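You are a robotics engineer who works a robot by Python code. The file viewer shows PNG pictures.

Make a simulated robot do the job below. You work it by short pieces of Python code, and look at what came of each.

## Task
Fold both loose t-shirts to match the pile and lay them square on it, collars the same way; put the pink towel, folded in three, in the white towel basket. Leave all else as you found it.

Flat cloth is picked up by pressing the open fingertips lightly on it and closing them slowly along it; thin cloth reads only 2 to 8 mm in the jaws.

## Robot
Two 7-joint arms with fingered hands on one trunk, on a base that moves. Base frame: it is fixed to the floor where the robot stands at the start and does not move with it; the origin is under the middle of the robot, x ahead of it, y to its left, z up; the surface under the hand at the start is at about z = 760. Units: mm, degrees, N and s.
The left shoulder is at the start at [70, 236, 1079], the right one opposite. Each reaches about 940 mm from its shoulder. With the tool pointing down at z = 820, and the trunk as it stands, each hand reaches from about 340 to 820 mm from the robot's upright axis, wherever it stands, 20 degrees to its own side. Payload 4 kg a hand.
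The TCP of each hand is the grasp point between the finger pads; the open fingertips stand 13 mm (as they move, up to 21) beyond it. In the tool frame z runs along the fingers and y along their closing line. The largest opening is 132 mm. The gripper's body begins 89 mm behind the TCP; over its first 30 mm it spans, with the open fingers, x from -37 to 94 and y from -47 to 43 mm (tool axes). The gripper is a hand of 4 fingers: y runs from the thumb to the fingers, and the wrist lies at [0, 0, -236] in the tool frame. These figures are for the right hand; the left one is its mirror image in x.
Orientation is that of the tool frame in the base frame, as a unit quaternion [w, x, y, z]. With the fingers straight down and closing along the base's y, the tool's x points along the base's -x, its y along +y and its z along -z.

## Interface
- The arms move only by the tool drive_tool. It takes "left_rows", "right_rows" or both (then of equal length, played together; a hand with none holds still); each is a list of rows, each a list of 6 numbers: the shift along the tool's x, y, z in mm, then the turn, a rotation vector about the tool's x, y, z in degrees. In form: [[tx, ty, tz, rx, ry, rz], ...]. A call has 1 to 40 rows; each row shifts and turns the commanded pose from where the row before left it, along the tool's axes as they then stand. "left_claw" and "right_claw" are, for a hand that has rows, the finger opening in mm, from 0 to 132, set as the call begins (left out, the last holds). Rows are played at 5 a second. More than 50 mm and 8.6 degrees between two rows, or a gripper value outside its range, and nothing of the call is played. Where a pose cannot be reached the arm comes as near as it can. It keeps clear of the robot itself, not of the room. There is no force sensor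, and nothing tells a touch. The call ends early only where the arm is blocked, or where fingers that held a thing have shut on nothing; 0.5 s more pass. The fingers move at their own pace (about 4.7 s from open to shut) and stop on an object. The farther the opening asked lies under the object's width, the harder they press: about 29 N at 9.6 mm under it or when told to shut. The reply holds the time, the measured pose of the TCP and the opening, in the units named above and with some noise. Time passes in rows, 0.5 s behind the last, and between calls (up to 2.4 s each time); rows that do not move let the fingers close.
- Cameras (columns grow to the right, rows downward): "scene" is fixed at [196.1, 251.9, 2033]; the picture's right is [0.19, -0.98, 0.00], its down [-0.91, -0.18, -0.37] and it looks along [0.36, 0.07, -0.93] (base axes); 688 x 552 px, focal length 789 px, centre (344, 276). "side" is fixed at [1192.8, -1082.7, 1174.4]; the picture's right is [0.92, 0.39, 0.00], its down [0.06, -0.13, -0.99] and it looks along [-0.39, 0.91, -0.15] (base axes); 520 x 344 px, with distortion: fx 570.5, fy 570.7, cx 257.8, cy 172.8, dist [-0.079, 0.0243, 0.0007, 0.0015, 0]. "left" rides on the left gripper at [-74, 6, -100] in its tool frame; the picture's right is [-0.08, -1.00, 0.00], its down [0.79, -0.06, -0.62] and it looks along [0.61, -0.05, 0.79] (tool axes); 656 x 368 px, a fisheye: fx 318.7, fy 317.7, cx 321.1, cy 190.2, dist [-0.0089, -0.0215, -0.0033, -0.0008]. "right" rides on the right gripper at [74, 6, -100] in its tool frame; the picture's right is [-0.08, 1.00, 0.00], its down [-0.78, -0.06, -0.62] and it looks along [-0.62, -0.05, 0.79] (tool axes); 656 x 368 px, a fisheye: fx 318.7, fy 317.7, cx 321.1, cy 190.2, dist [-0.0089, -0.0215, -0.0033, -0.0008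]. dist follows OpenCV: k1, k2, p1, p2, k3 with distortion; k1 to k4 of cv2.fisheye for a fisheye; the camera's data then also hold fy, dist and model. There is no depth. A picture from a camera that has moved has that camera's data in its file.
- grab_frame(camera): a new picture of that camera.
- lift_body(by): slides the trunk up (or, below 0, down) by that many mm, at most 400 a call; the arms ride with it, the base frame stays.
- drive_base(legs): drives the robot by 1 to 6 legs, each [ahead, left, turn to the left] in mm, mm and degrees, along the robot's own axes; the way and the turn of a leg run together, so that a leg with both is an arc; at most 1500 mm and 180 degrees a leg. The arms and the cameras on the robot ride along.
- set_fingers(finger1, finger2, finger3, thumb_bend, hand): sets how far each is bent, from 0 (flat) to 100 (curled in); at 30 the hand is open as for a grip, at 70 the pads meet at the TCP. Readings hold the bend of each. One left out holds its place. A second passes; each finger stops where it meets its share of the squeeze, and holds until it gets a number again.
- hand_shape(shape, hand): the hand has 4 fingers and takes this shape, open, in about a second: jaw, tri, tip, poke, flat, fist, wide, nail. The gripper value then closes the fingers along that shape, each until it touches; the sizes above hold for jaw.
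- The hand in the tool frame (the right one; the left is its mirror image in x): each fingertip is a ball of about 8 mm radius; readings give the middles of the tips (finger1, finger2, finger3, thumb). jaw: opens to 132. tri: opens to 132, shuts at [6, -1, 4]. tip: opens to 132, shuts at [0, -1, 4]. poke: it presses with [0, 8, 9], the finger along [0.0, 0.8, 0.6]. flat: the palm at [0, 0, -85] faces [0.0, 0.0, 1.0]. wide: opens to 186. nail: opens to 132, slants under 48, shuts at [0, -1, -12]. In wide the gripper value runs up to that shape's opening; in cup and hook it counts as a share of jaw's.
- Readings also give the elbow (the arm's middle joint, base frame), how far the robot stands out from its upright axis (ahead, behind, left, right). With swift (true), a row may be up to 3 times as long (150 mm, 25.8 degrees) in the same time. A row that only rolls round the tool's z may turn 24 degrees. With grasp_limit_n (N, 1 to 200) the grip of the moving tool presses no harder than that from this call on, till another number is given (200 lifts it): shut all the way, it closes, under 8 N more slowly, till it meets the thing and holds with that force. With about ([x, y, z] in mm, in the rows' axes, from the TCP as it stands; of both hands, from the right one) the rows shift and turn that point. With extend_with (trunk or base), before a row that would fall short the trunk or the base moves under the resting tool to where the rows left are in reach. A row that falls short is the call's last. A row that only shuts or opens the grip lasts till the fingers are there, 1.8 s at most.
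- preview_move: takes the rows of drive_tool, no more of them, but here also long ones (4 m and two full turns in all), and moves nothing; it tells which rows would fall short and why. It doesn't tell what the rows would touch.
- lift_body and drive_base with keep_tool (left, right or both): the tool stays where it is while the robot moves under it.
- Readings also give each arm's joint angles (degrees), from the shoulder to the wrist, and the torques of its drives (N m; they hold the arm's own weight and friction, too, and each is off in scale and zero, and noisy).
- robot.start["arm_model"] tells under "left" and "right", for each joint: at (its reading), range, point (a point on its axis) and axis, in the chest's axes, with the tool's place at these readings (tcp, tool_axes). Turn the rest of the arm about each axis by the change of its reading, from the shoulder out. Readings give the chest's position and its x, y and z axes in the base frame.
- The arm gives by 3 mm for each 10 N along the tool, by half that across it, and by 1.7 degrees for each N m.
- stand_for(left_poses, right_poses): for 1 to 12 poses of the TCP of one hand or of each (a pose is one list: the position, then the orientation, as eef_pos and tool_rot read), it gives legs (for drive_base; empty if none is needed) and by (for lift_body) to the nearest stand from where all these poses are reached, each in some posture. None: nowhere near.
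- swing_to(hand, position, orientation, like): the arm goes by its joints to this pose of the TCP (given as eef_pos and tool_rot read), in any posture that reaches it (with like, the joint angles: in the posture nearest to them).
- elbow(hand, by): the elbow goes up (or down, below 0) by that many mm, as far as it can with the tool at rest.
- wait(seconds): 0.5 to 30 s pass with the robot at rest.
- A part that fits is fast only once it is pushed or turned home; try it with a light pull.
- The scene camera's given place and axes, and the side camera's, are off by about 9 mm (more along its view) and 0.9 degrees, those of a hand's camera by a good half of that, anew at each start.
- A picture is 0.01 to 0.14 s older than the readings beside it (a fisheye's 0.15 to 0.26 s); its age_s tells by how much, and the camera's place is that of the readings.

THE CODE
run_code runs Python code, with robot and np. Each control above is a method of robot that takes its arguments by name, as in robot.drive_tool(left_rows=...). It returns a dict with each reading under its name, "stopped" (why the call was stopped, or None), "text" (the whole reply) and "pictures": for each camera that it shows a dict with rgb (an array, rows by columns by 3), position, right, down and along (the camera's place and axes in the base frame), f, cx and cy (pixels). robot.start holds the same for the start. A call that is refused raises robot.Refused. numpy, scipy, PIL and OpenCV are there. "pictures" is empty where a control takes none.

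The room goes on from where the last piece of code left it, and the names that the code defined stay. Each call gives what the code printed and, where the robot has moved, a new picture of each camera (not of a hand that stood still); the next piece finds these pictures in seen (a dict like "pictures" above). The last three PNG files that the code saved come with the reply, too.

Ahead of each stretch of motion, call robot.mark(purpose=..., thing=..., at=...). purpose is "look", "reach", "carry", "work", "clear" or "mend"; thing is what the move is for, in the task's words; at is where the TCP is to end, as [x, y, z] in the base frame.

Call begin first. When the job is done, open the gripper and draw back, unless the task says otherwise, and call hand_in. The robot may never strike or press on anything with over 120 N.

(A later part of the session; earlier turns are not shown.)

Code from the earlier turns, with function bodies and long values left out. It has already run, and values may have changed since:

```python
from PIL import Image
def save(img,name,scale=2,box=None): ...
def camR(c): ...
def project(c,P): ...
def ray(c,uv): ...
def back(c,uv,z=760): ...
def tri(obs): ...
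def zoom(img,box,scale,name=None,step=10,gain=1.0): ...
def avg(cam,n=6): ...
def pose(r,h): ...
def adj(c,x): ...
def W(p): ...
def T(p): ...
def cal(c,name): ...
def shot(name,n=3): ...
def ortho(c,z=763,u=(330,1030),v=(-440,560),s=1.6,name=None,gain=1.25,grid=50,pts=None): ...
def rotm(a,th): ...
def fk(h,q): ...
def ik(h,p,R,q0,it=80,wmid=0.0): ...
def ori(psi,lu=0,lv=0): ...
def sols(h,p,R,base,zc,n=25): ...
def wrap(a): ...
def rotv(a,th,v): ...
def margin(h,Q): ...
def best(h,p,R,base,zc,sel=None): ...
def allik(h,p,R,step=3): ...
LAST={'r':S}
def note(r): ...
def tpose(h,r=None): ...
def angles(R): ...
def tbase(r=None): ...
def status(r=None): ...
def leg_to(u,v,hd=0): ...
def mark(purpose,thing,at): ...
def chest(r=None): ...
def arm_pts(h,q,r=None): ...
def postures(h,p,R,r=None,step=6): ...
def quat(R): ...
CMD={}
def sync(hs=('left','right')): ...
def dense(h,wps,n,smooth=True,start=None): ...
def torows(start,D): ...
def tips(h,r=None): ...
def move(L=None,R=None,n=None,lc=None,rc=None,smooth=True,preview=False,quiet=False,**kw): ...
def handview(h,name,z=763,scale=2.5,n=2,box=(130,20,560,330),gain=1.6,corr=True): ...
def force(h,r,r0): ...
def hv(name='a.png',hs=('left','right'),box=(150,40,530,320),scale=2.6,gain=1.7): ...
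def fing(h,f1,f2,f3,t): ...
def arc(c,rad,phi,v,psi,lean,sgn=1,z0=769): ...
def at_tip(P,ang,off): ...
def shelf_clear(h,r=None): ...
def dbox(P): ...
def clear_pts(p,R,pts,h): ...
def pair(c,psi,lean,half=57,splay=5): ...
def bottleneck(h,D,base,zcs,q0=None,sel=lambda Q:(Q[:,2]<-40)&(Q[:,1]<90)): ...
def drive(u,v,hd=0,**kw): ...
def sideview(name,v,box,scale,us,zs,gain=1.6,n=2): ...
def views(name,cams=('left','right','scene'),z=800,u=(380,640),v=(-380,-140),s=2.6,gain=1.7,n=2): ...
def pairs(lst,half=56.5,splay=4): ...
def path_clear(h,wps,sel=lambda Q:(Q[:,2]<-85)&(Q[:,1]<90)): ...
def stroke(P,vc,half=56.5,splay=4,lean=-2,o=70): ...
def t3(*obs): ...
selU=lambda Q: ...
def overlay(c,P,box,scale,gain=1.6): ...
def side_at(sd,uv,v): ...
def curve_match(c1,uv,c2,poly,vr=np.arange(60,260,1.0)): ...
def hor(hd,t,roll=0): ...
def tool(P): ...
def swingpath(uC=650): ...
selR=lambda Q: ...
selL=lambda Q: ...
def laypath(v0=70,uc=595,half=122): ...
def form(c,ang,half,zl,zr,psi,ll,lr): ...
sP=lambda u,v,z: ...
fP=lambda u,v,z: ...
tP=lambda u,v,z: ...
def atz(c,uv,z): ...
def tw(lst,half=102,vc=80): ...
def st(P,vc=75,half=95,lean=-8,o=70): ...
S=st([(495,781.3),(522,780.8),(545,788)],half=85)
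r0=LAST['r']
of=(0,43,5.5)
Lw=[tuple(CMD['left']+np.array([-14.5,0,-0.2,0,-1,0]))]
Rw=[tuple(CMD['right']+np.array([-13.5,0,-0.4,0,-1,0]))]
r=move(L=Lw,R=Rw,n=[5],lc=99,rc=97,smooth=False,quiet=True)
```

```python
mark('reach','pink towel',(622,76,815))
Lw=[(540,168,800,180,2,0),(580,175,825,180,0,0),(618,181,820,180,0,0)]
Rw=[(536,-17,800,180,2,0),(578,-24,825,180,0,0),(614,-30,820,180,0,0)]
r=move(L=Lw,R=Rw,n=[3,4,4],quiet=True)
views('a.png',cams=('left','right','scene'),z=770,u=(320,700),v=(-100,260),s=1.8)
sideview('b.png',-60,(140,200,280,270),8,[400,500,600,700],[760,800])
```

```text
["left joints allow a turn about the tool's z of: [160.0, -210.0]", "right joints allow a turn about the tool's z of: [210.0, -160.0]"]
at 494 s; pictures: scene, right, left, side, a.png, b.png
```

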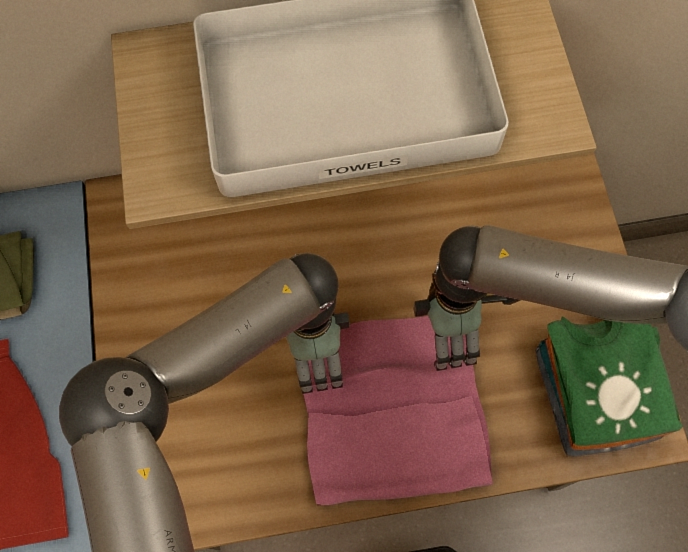

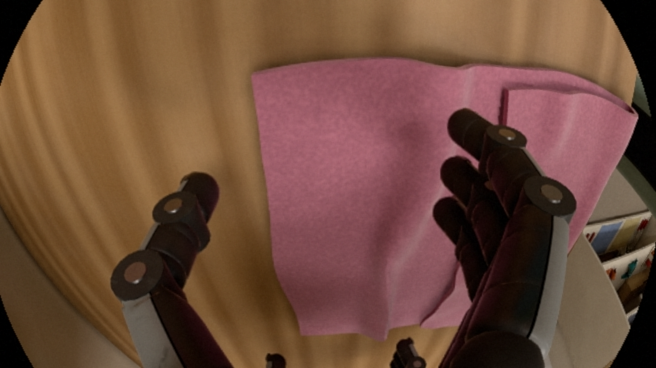

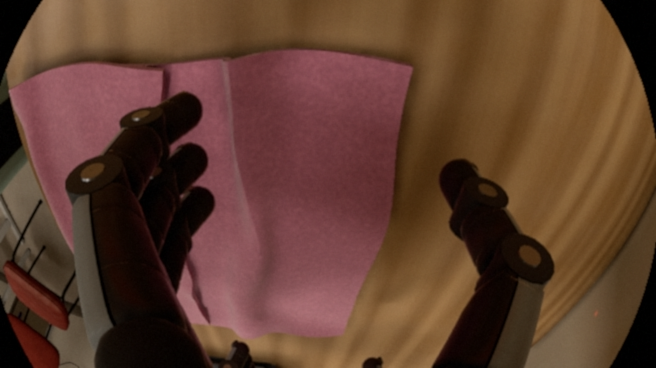

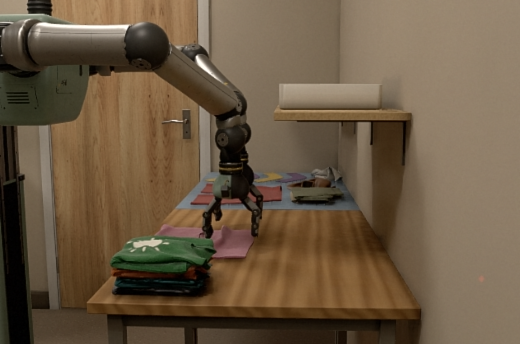

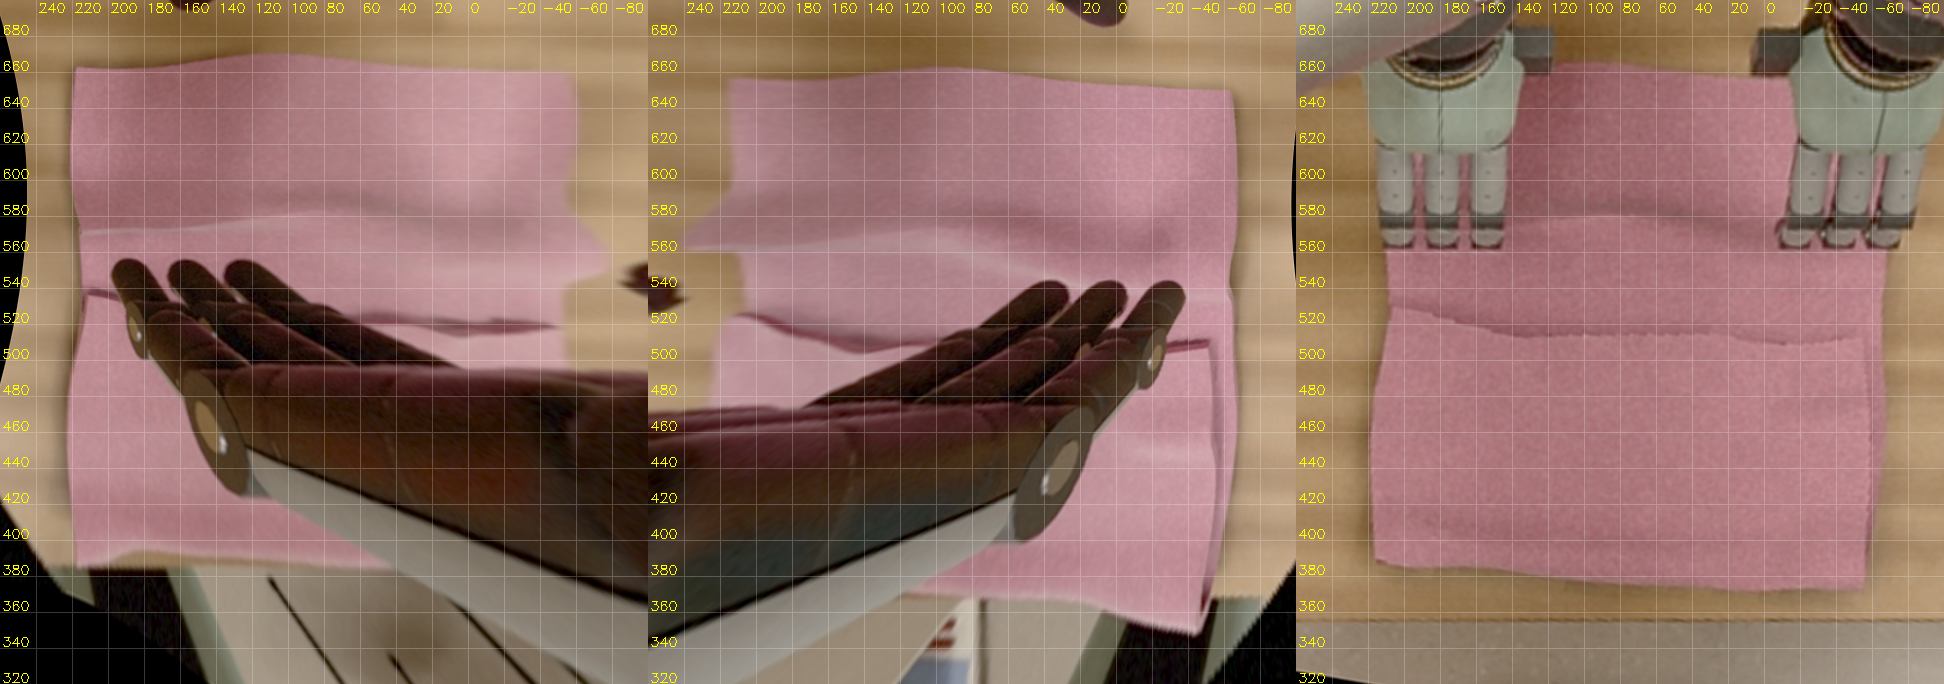

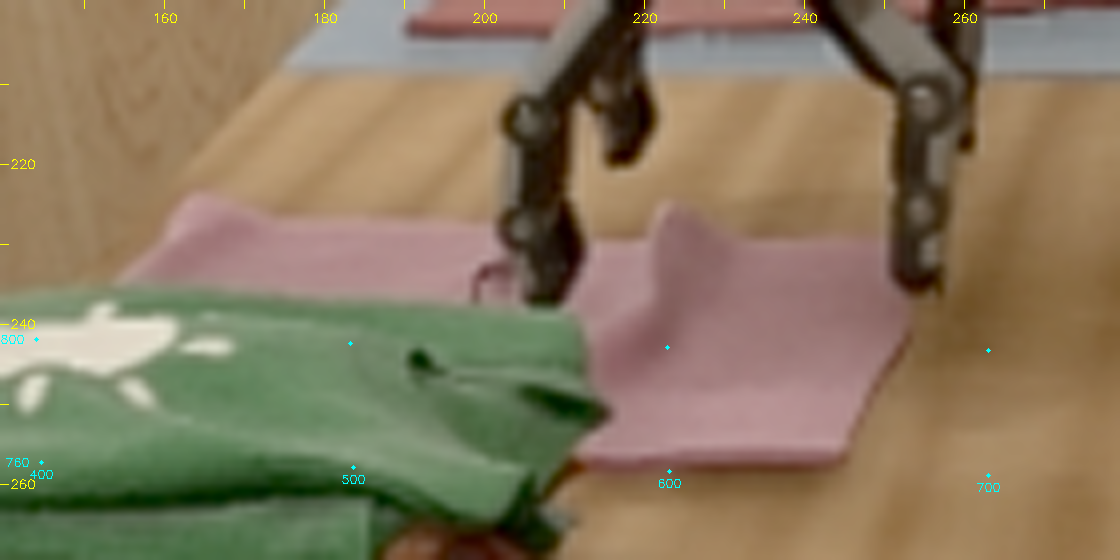

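```python
mark('reach','pink towel',(627,183,774))
r0=LAST['r']
Lw=[(624,182,812,180,2,0),(626.5,182.5,790,180,3,0),(627,182.5,774,180,3,0)]
Rw=[(618,-31,812,180,2,0),(620,-32,790,180,2.5,0),(620,-32,774,180,2.5,0)]
r=move(L=Lw,R=Rw,n=[6,6,4],lc=31,rc=31,quiet=True)
print(force('left',r,r0),force('right',r,r0)); print(tips('left'),tips('right'))
Image.fromarray(np.hstack([ortho(shot('left',2),z=765,u=(540,700),v=(100,260),s=5,gain=1.6,grid=20),ortho(shot('right',2),z=765,u=(540,700),v=(-110,50),s=5,gain=1.6,grid=20)])).save('a.png')
```

```text
["left joints allow a turn about the tool's z of: [150.0, -220.0]", "right joints allow a turn about the tool's z of: [220.0, -150.0]"]
[-0.4 -1.1  6.3] [-0.7  0.   4.8]
[[606.  207.5 772.3]
 [605.7 183.6 773.4]
 [605.9 160.5 773.3]
 [652.5 183.7 772.6]] [[597.6 -54.6 772.5]
 [597.3 -31.2 771.7]
 [597.   -8.5 772. ]
 [646.  -30.9 773.1]]
at 498 s; pictures: scene, right, left, side, a.png
```

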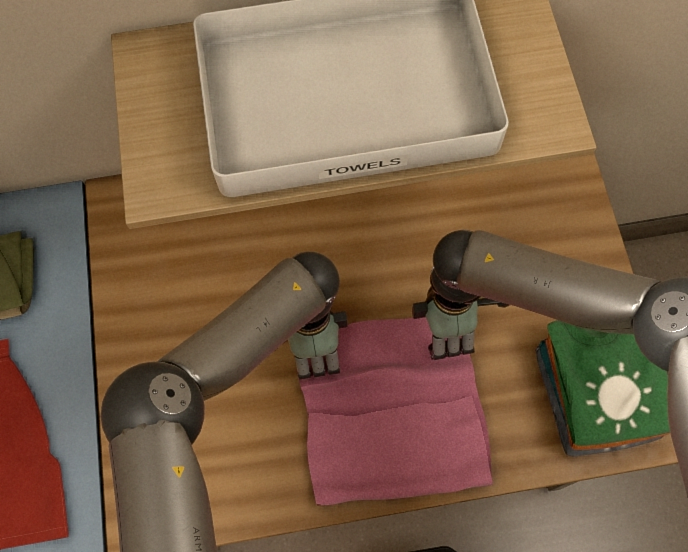

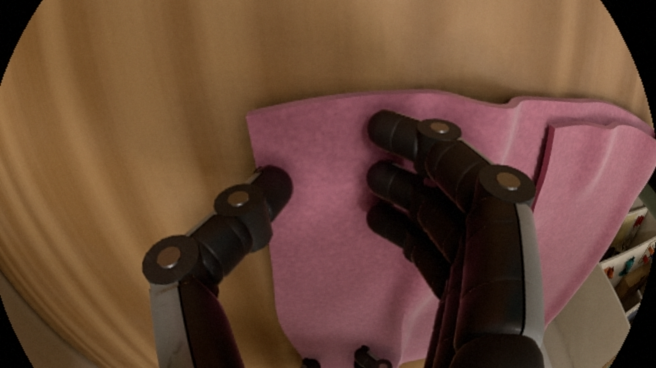

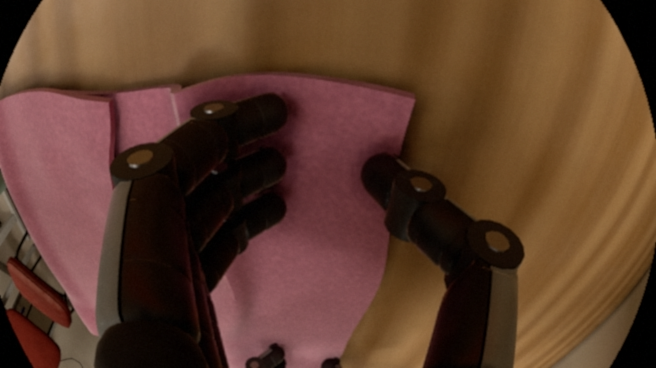

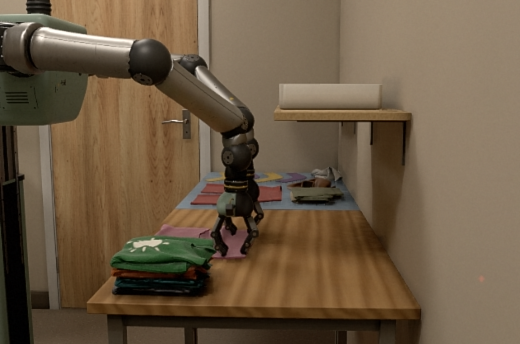

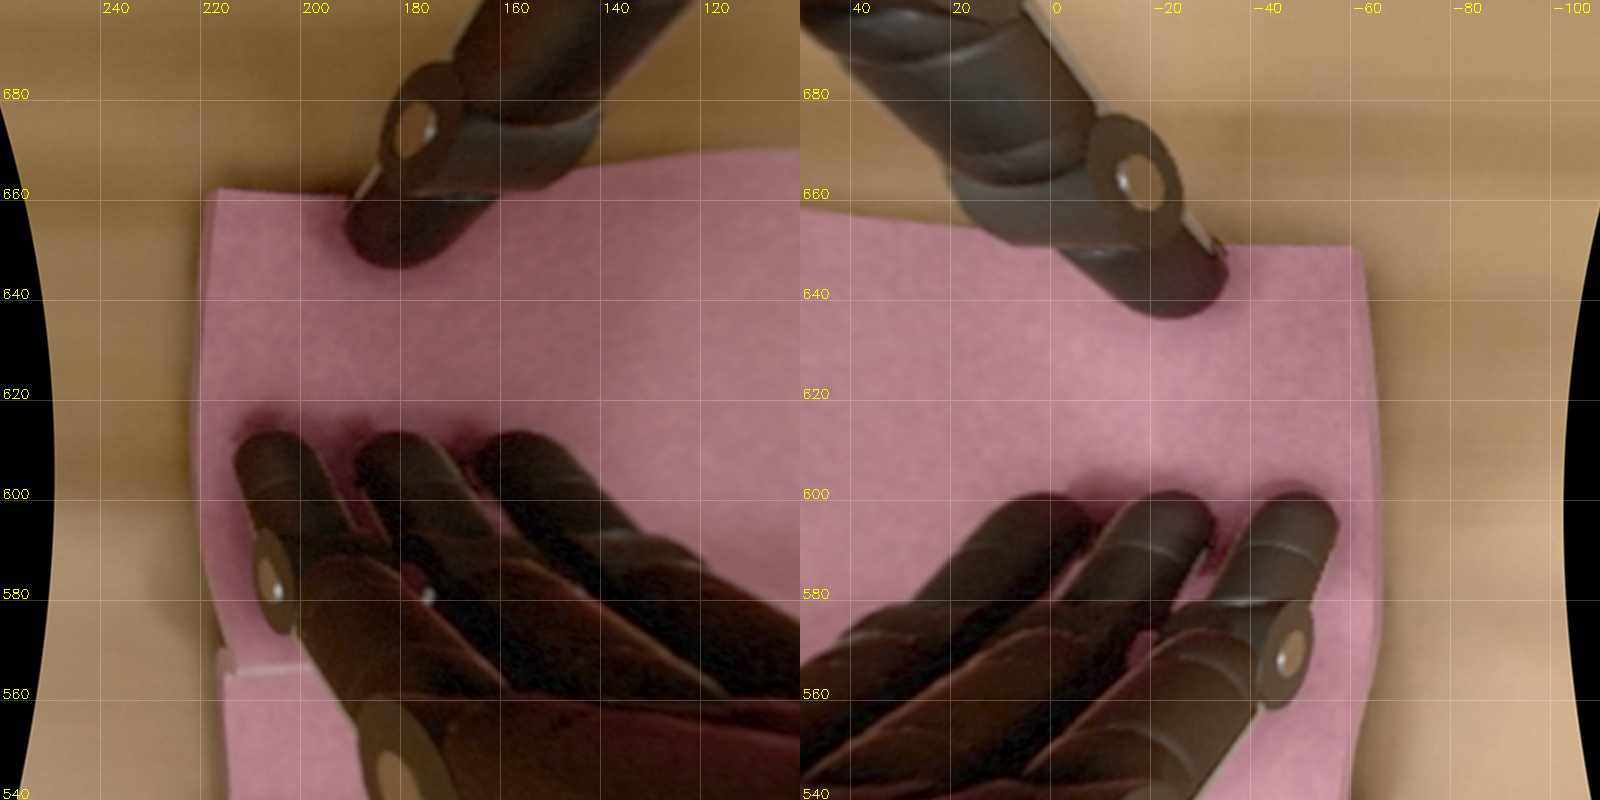

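```python
fing('left',69,71,69,71); fing('right',69,71,69,71)
hv('a.png',('left','right'),(200,40,460,260),3.5,1.8)
views('b.png',cams=('left','right','scene'),z=768,u=(320,700),v=(-100,260),s=1.8)
```

```text
left open 15.8 [68.0, 68.0, 68.0, 69.0] [[-23.5, 10.9, 6.1], [0.8, 11.0, 5.8], [23.3, 9.6, 6.3], [-0.2, -10.7, 2.9]]
right open 16.0 [68.0, 68.0, 68.0, 69.0] [[22.5, 11.0, 4.7], [0.4, 11.4, 6.3], [-23.4, 10.8, 4.4], [-0.4, -9.8, 2.8]]
at 500 s; pictures: scene, right, left, side, a.png, b.png
```

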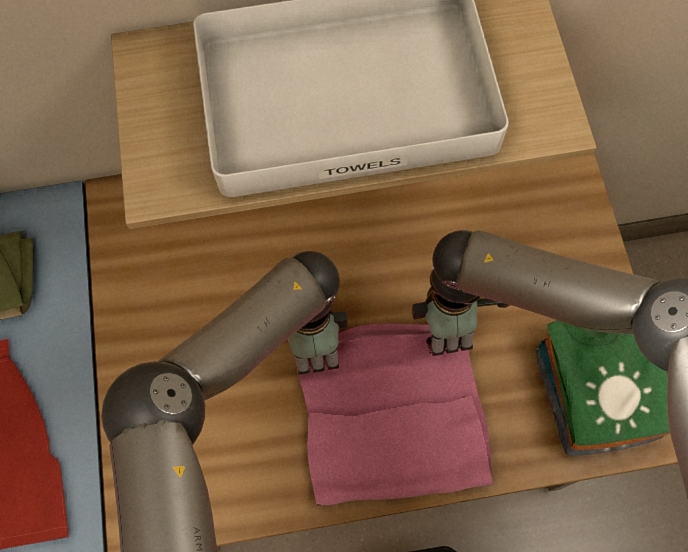

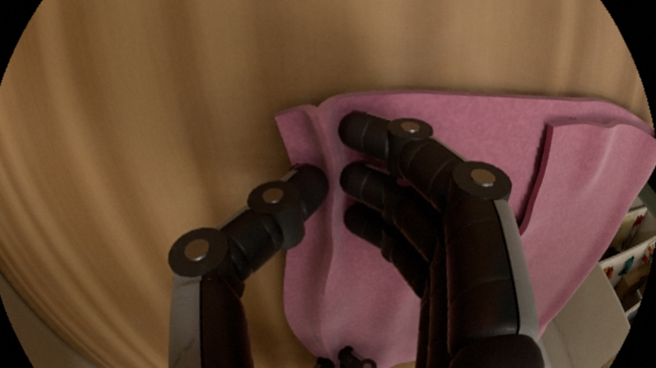

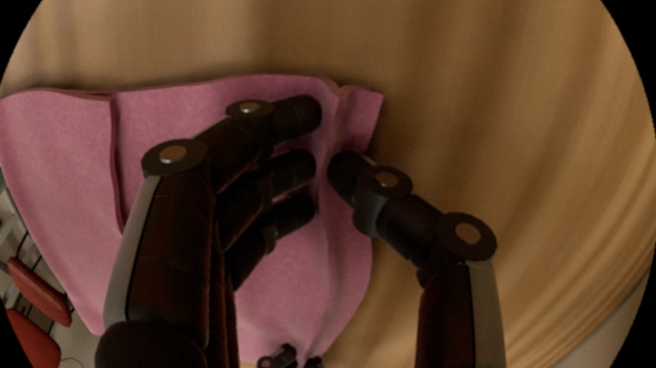

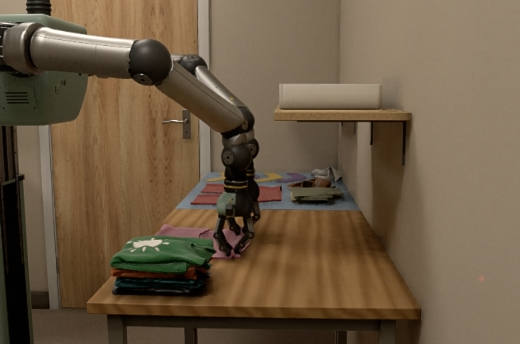

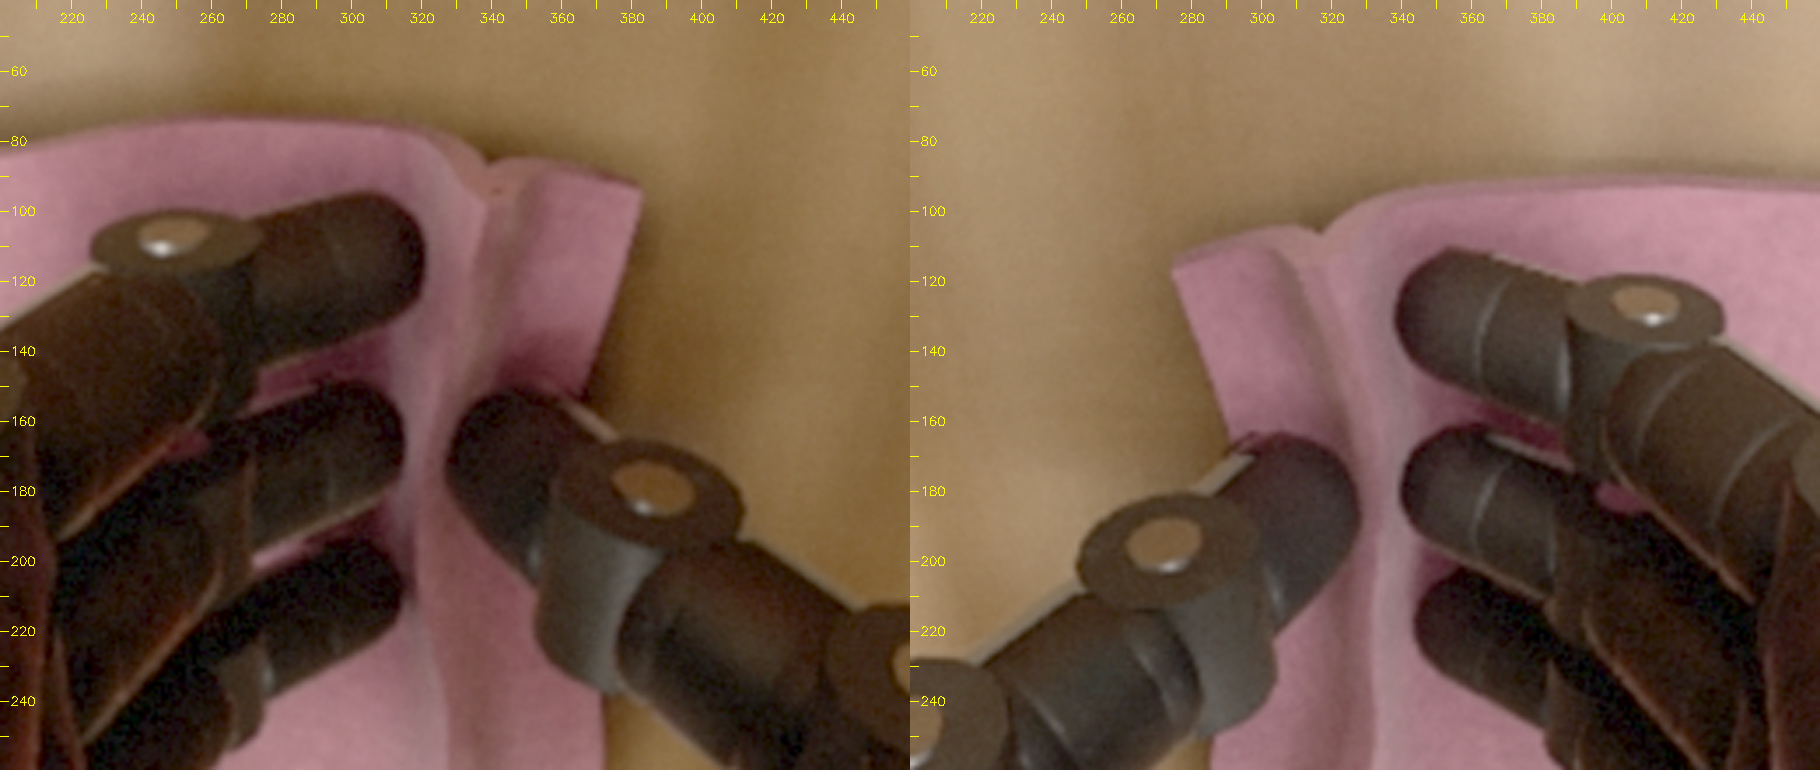

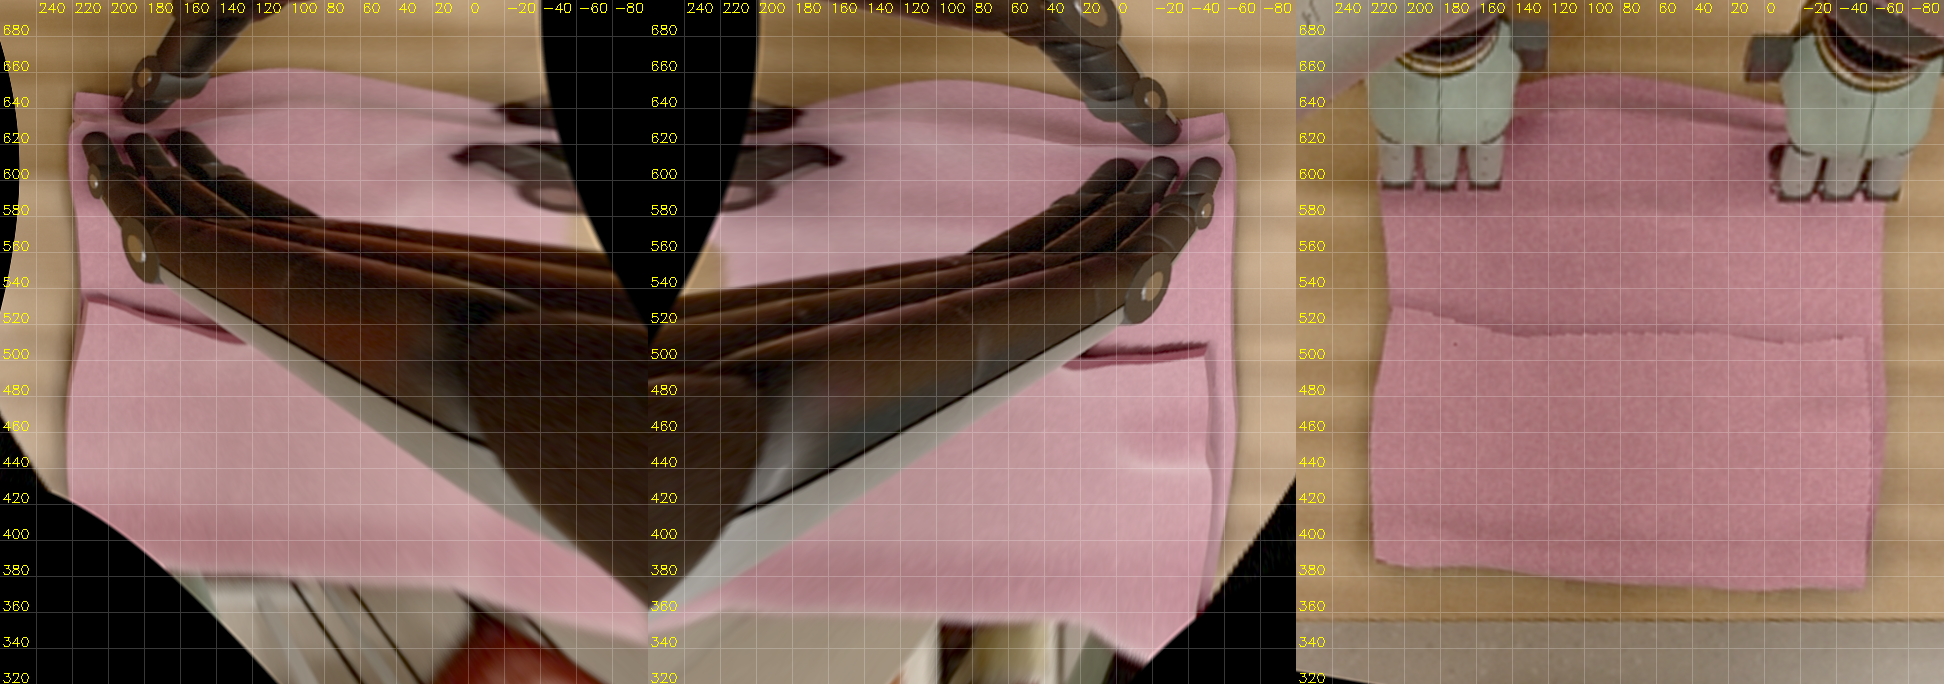

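```python
mark('work','pink towel',(426,76,798))
def fold2(c,v,rs,uend):
    ph=[14,35,62,90,120,145]; ln=[1,-3,-9,-16,-24,-30]
    w=[(c+r_*np.cos(np.radians(f)),v,767+r_*np.sin(np.radians(f)),180,l,0) for r_,f,l in zip(rs,ph,ln)]
    return w+[(uend,v,799,180,-33,0)]
Lw=fold2(524,180,[104,104,105,106,103,98],435); Rw=fold2(513,-29.5,[108,108,109,110,107,102],420)
n=[2,3,4,4,4,3,3]
print(np.round(Lw)); move(L=Lw,R=Rw,n=n,preview=True)
r=move(L=Lw,R=Rw,n=n)
views('b.png',cams=('left','right','scene'),z=775,u=(320,620),v=(-100,260),s=1.8)
```

```text
[[625. 180. 792. 180.   1.   0.]
 [609. 180. 827. 180.  -3.   0.]
 [573. 180. 860. 180.  -9.   0.]
 [524. 180. 873. 180. -16.   0.]
 [472. 180. 856. 180. -24.   0.]
 [444. 180. 823. 180. -30.   0.]
 [435. 180. 799. 180. -33.   0.]]
left rows 23 max step 16.2 2.1
right rows 23 max step 16.8 2.1
every row is in reach
["left joints allow a turn about the tool's z of: [210.0, -140.0]", "right joints allow a turn about the tool's z of: [130.0, -220.0]"]
left at [436.5 181.9 797.7] [-179.9  -33.2    0.2] err [ 1.5  1.9 -1.3] open 16.1 q [  85.    8. -133.  126.  -77.  -58.   37.] tip z [779.1 780.  779.3 792.2]
right at [420.4 -29.  800. ] [-179.6  -32.9    0.2] err [0.4 0.5 1. ] open 16.1 q [  87.    2. -137.  128.  -79.  -57.   45.] tip z [782.6 782.7 782.2 795.1]
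at 505 s; pictures: scene, right, left, side, b.png
```

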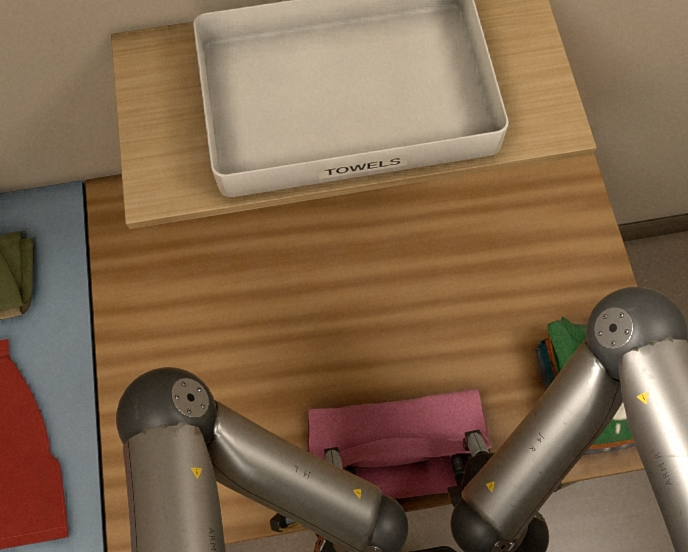

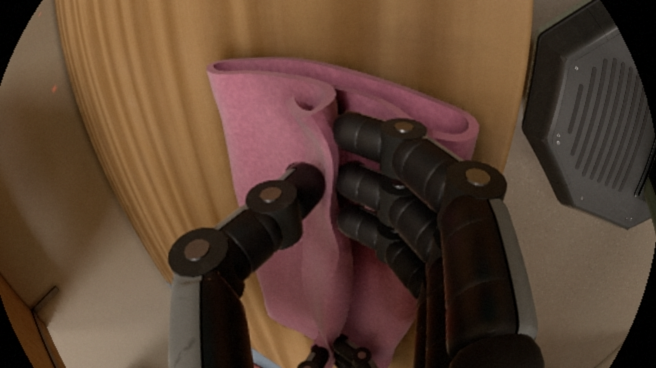

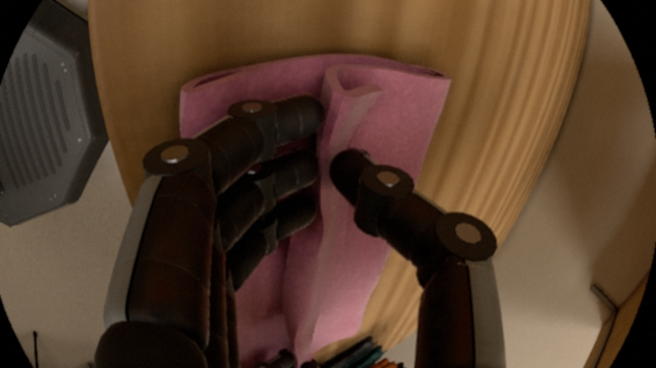

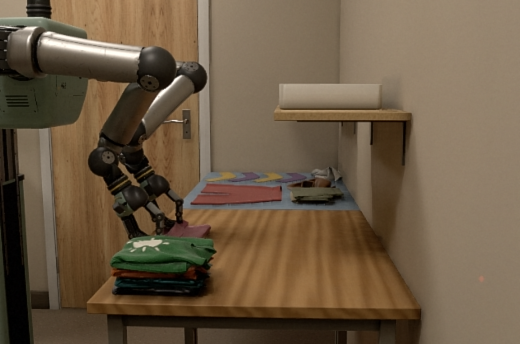

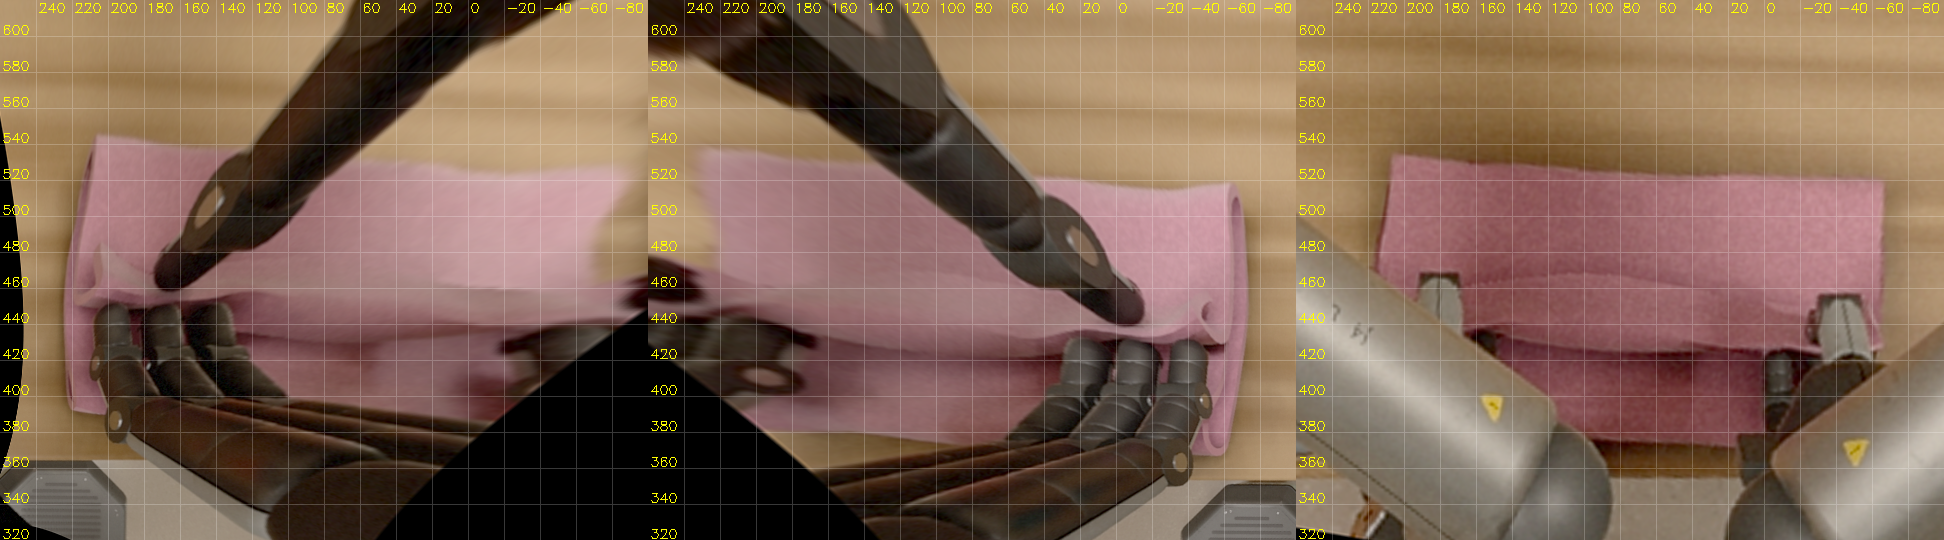

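```python
sel=lambda Q:(Q[:,2]<-60)&(Q[:,1]<90)
for ln in (-40,-55,-70):
  for bu in (42,-40,-100,-160,-220):
    print(ln,bu,[ (zc,best('left',(335,165,766),ori(180,ln,0),np.array([bu,79,0]),zc,sel=sel)) for zc in (1268,1150,1050)])
```

```text
-40 42 [(1268, (16, [52, 28, -123, 128, -29, -99, -33], [349, 455, 1058])), (1150, None), (1050, None)]
-40 -40 [(1268, (22, [47, 31, -101, 122, -59, -89, -21], [252, 469, 1052])), (1150, (4, [77, 25, -140, 140, 50, -100, -96], [337, 444, 1057])), (1050, None)]
-40 -100 [(1268, (28, [38, 35, -106, 116, 56, -77, -132], [148, 486, 1025])), (1150, (12, [69, 30, -128, 132, 71, -97, -129], [252, 465, 1018])), (1050, (1, [138, -14, -138, 143, -49, -31, 51], [207, 212, 1281]))]
-40 -160 [(1268, (34, [66, 29, -111, 110, -43, -69, -30], [193, 456, 1128])), (1150, (19, [37, 34, -83, 125, 55, -90, -150], [92, 483, 908])), (1050, (11, [125, 6, -132, 133, -59, -32, 30], [205, 329, 1231]))]
-40 -220 [(1268, (43, [63, 30, -104, 101, -36, -62, -45], [125, 462, 1119])), (1150, (22, [98, 18, -125, 114, -59, -46, 3], [184, 398, 1179])), (1050, (21, [116, 17, -126, 122, -62, -32, 12], [160, 388, 1184]))]
-55 42 [(1268, (2, [58, 11, -143, 122, -18, -113, -21], [388, 363, 1066])), (1150, None), (1050, None)]
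-55 -40 [(1268, (13, [62, 18, -133, 118, -35, -102, -15], [315, 400, 1092])), (1150, (6, [63, 31, -119, 138, -24, -108, -42], [297, 470, 994])), (1050, None)]
-55 -100 [(1268, (21, [63, 18, -124, 111, -61, -94, 3], [260, 398, 1099])), (1150, (13, [39, 35, -80, 131, -65, -101, -33], [163, 486, 919])), (1050, None)]
-55 -160 [(1268, (17, [23, 29, -90, 104, 67, -55, -153], [30, 457, 975])), (1150, (20, [55, 34, -91, 124, -59, -90, -30], [157, 485, 978])), (1050, (8, [91, 25, -139, 136, 68, -99, -114], [231, 442, 1034]))]
-55 -220 [(1268, (38, [46, 31, -108, 99, 46, -65, -117], [66, 466, 1044])), (1150, (28, [74, 30, -107, 116, -55, -77, -21], [149, 460, 1055])), (1050, (17, [63, 35, -103, 127, 61, -91, -141], [112, 490, 908]))]
-70 42 [(1268, (1, [-21, 24, -75, 106, 76, -3, -171], [-3, 430, 959])), (1150, None), (1050, None)]
-70 -40 [(1268, (4, [-7, 25, -79, 104, 77, -15, -168], [-7, 433, 943])), (1150, None), (1050, None)]
-70 -100 [(1268, (7, [63, 10, -139, 105, -42, -108, 0], [265, 354, 1091])), (1150, (3, [79, 15, -140, 127, -16, -112, -27], [296, 386, 1060])), (1050, (2, [95, 14, -144, 142, 10, -113, -48], [309, 382, 1055]))]
-70 -160 [(1268, (14, [64, 8, -133, 96, -68, -101, 21], [209, 341, 1096])), (1150, (13, [80, 20, -133, 122, -30, -102, -21], [232, 410, 1069])), (1050, (10, [58, 36, -90, 134, -55, -105, -36], [161, 491, 891]))]
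-70 -220 [(1268, (21, [18, 24, -81, 89, 63, -34, -150], [-46, 426, 956])), (1150, (22, [79, 19, -125, 112, -57, -93, 0], [175, 401, 1071])), (1050, (19, [66, 33, -91, 125, -65, -95, -24], [127, 478, 923]))]
at 505 s; pictures: none, as the robot has not moved
```

```python
for ln in (-35,-45):
  for bu in (42,-20,-80):
    print(ln,bu,[ (zc,best('left',(340,165,775),ori(180,ln,0),np.array([bu,79,0]),zc,sel=sel)) for zc in (1330,1390,1450)])
print()
for bu in (42,120,180,240):
  for zc in (1390,1450):
    print(bu,zc,[ (best('left',(u,165,z),ori(180,ln,0),np.array([bu,79,0]),zc,sel=sel) or [None])[:2] for u,z,ln in ((600,1340,-45),(930,1330,-45),(930,1260,-45),(835,1170,-35),(835,1200,-15))])
```

```text
-35 42 [(1330, (25, [48, 26, -116, 119, -52, -90, -15], [338, 443, 1102])), (1390, (16, [0, 29, -86, 105, 66, -53, -156], [110, 454, 1071])), (1450, (29, [1, 27, -86, 93, 55, -49, -141], [116, 444, 1127]))]
-35 -20 [(1330, (29, [57, 26, -118, 115, -47, -80, -18], [310, 440, 1139])), (1390, (37, [30, 32, -110, 103, 47, -69, -117], [192, 472, 1115])), (1450, (44, [22, 29, -103, 91, 40, -59, -114], [159, 455, 1152]))]
-35 -80 [(1330, (34, [17, 33, -82, 110, 43, -70, -138], [80, 478, 1037])), (1390, (45, [17, 31, -83, 99, 33, -62, -126], [81, 468, 1092])), (1450, (51, [24, 28, -94, 87, 25, -57, -108], [113, 451, 1156]))]
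-45 42 [(1330, (15, [53, 18, -132, 116, -39, -99, -12], [365, 399, 1110])), (1390, (15, [47, 9, -132, 100, -69, -95, 21], [347, 345, 1138])), (1450, (22, [-6, 23, -82, 86, 62, -33, -147], [78, 421, 1120]))]
-45 -20 [(1330, (21, [56, 18, -126, 111, -59, -91, 3], [319, 394, 1127])), (1390, (19, [1, 27, -82, 98, 63, -44, -153], [57, 442, 1066])), (1450, (28, [2, 23, -83, 84, 56, -39, -141], [63, 424, 1120]))]
-45 -80 [(1330, (19, [15, 30, -88, 106, 65, -57, -153], [68, 459, 1024])), (1390, (30, [12, 28, -86, 94, 54, -51, -141], [58, 448, 1076])), (1450, (37, [27, 24, -110, 81, 47, -55, -111], [128, 428, 1153]))]

42 1390 [(20, [150, 20, -121, 124, -61, -2, 9]), (15, [111, -8, -132, 23, -50, 22, -42]), (24, [92, 1, -63, 27, -55, -36, -87]), (29, [107, 10, -118, 63, -55, -2, -33]), [None]]
42 1450 [(17, [139, 21, -119, 127, -65, -13, 12]), (23, [94, 1, -63, 25, -56, -35, -87]), (27, [85, 4, -61, 33, -49, -40, -90]), (31, [100, 10, -115, 62, -53, -8, -36]), [None]]
120 1390 [(7, [149, 24, -107, 137, -73, 0, 21]), (27, [120, 10, -117, 64, -57, -1, -33]), (29, [113, 13, -115, 68, -55, -9, -33]), (26, [112, 17, -117, 86, -58, -10, -21]), (19, [117, 4, -128, 62, -62, 28, -30])]
120 1450 [(3, [162, 8, -131, 141, -46, -7, 30]), (28, [114, 13, -115, 68, -56, -8, -33]), (32, [108, 13, -115, 69, -51, -14, -33]), (27, [104, 18, -115, 85, -57, -17, -24]), (22, [111, 6, -125, 62, -61, 21, -30])]
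180 1390 [[None], (26, [128, 15, -121, 83, -57, -3, -21]), (28, [120, 17, -119, 86, -56, -12, -21]), (24, [120, 19, -123, 102, -57, -12, -9]), (21, [122, 12, -123, 81, -63, 20, -21])]
180 1450 [[None], (28, [121, 17, -119, 86, -56, -11, -21]), (28, [111, 19, -115, 86, -56, -21, -24]), (27, [110, 20, -120, 100, -57, -20, -12]), (22, [114, 13, -122, 82, -62, 13, -21])]
240 1390 [[None], (25, [134, 19, -120, 98, -59, -5, -12]), (23, [124, 21, -118, 100, -61, -16, -12]), (22, [121, 21, -120, 114, -62, -15, 0]), (20, [125, 17, -121, 97, -64, 16, -12])]
240 1450 [[None], (23, [125, 20, -118, 100, -61, -14, -12]), (26, [117, 20, -119, 101, -58, -23, -12]), (23, [115, 19, -124, 113, -58, -22, 0]), (21, [117, 18, -120, 97, -63, 8, -12])]
at 505 s; pictures: none, as the robot has not moved
```

```python
mark('clear','pink towel',(440,76,815))
Lw=[(435,180,801,180,-26,0),(438,178,809,180,-10,0),(445,172,816,180,5,0)]
Rw=[(420,-29.5,801,180,-26,0),(423,-28,809,180,-10,0),(431,-20,816,180,5,0)]
r=move(L=Lw,R=Rw,n=[4,4,4],lc=70,rc=70)
views('b.png',cams=('left','right','scene'),z=778,u=(320,620),v=(-100,260),s=1.8)
L_=shot('left',3); R_=shot('right',3)
a=zoom(L_['rgb'],(200,30,480,150),6,None,gain=1.6); b=zoom(R_['rgb'],(180,40,460,160),6,None,gain=1.6)
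Image.fromarray(np.vstack([a,b])).save('a.png')
```

```text
["left joints allow a turn about the tool's z of: [180.0, -180.0]", "right joints allow a turn about the tool's z of: [180.0, -180.0]"]
left at [445.8 173.8 815.1] [179.9   4.9  -0. ] err [ 0.8  1.8 -0.9] open 69.7 q [  90.   23. -118.  110.  -64.   -4.   -5.] tip z [805.1 805.3 804.4 799.7]
right at [431.5 -19.3 816.8] [-179.8    5.2   -0.1] err [0.5 0.7 0.8] open 69.2 q [  93.   22. -121.  113.  -61.   -4.   -2.] tip z [807.8 807.  807.9 801.8]
at 508 s; pictures: scene, right, left, side, b.png, a.png
```

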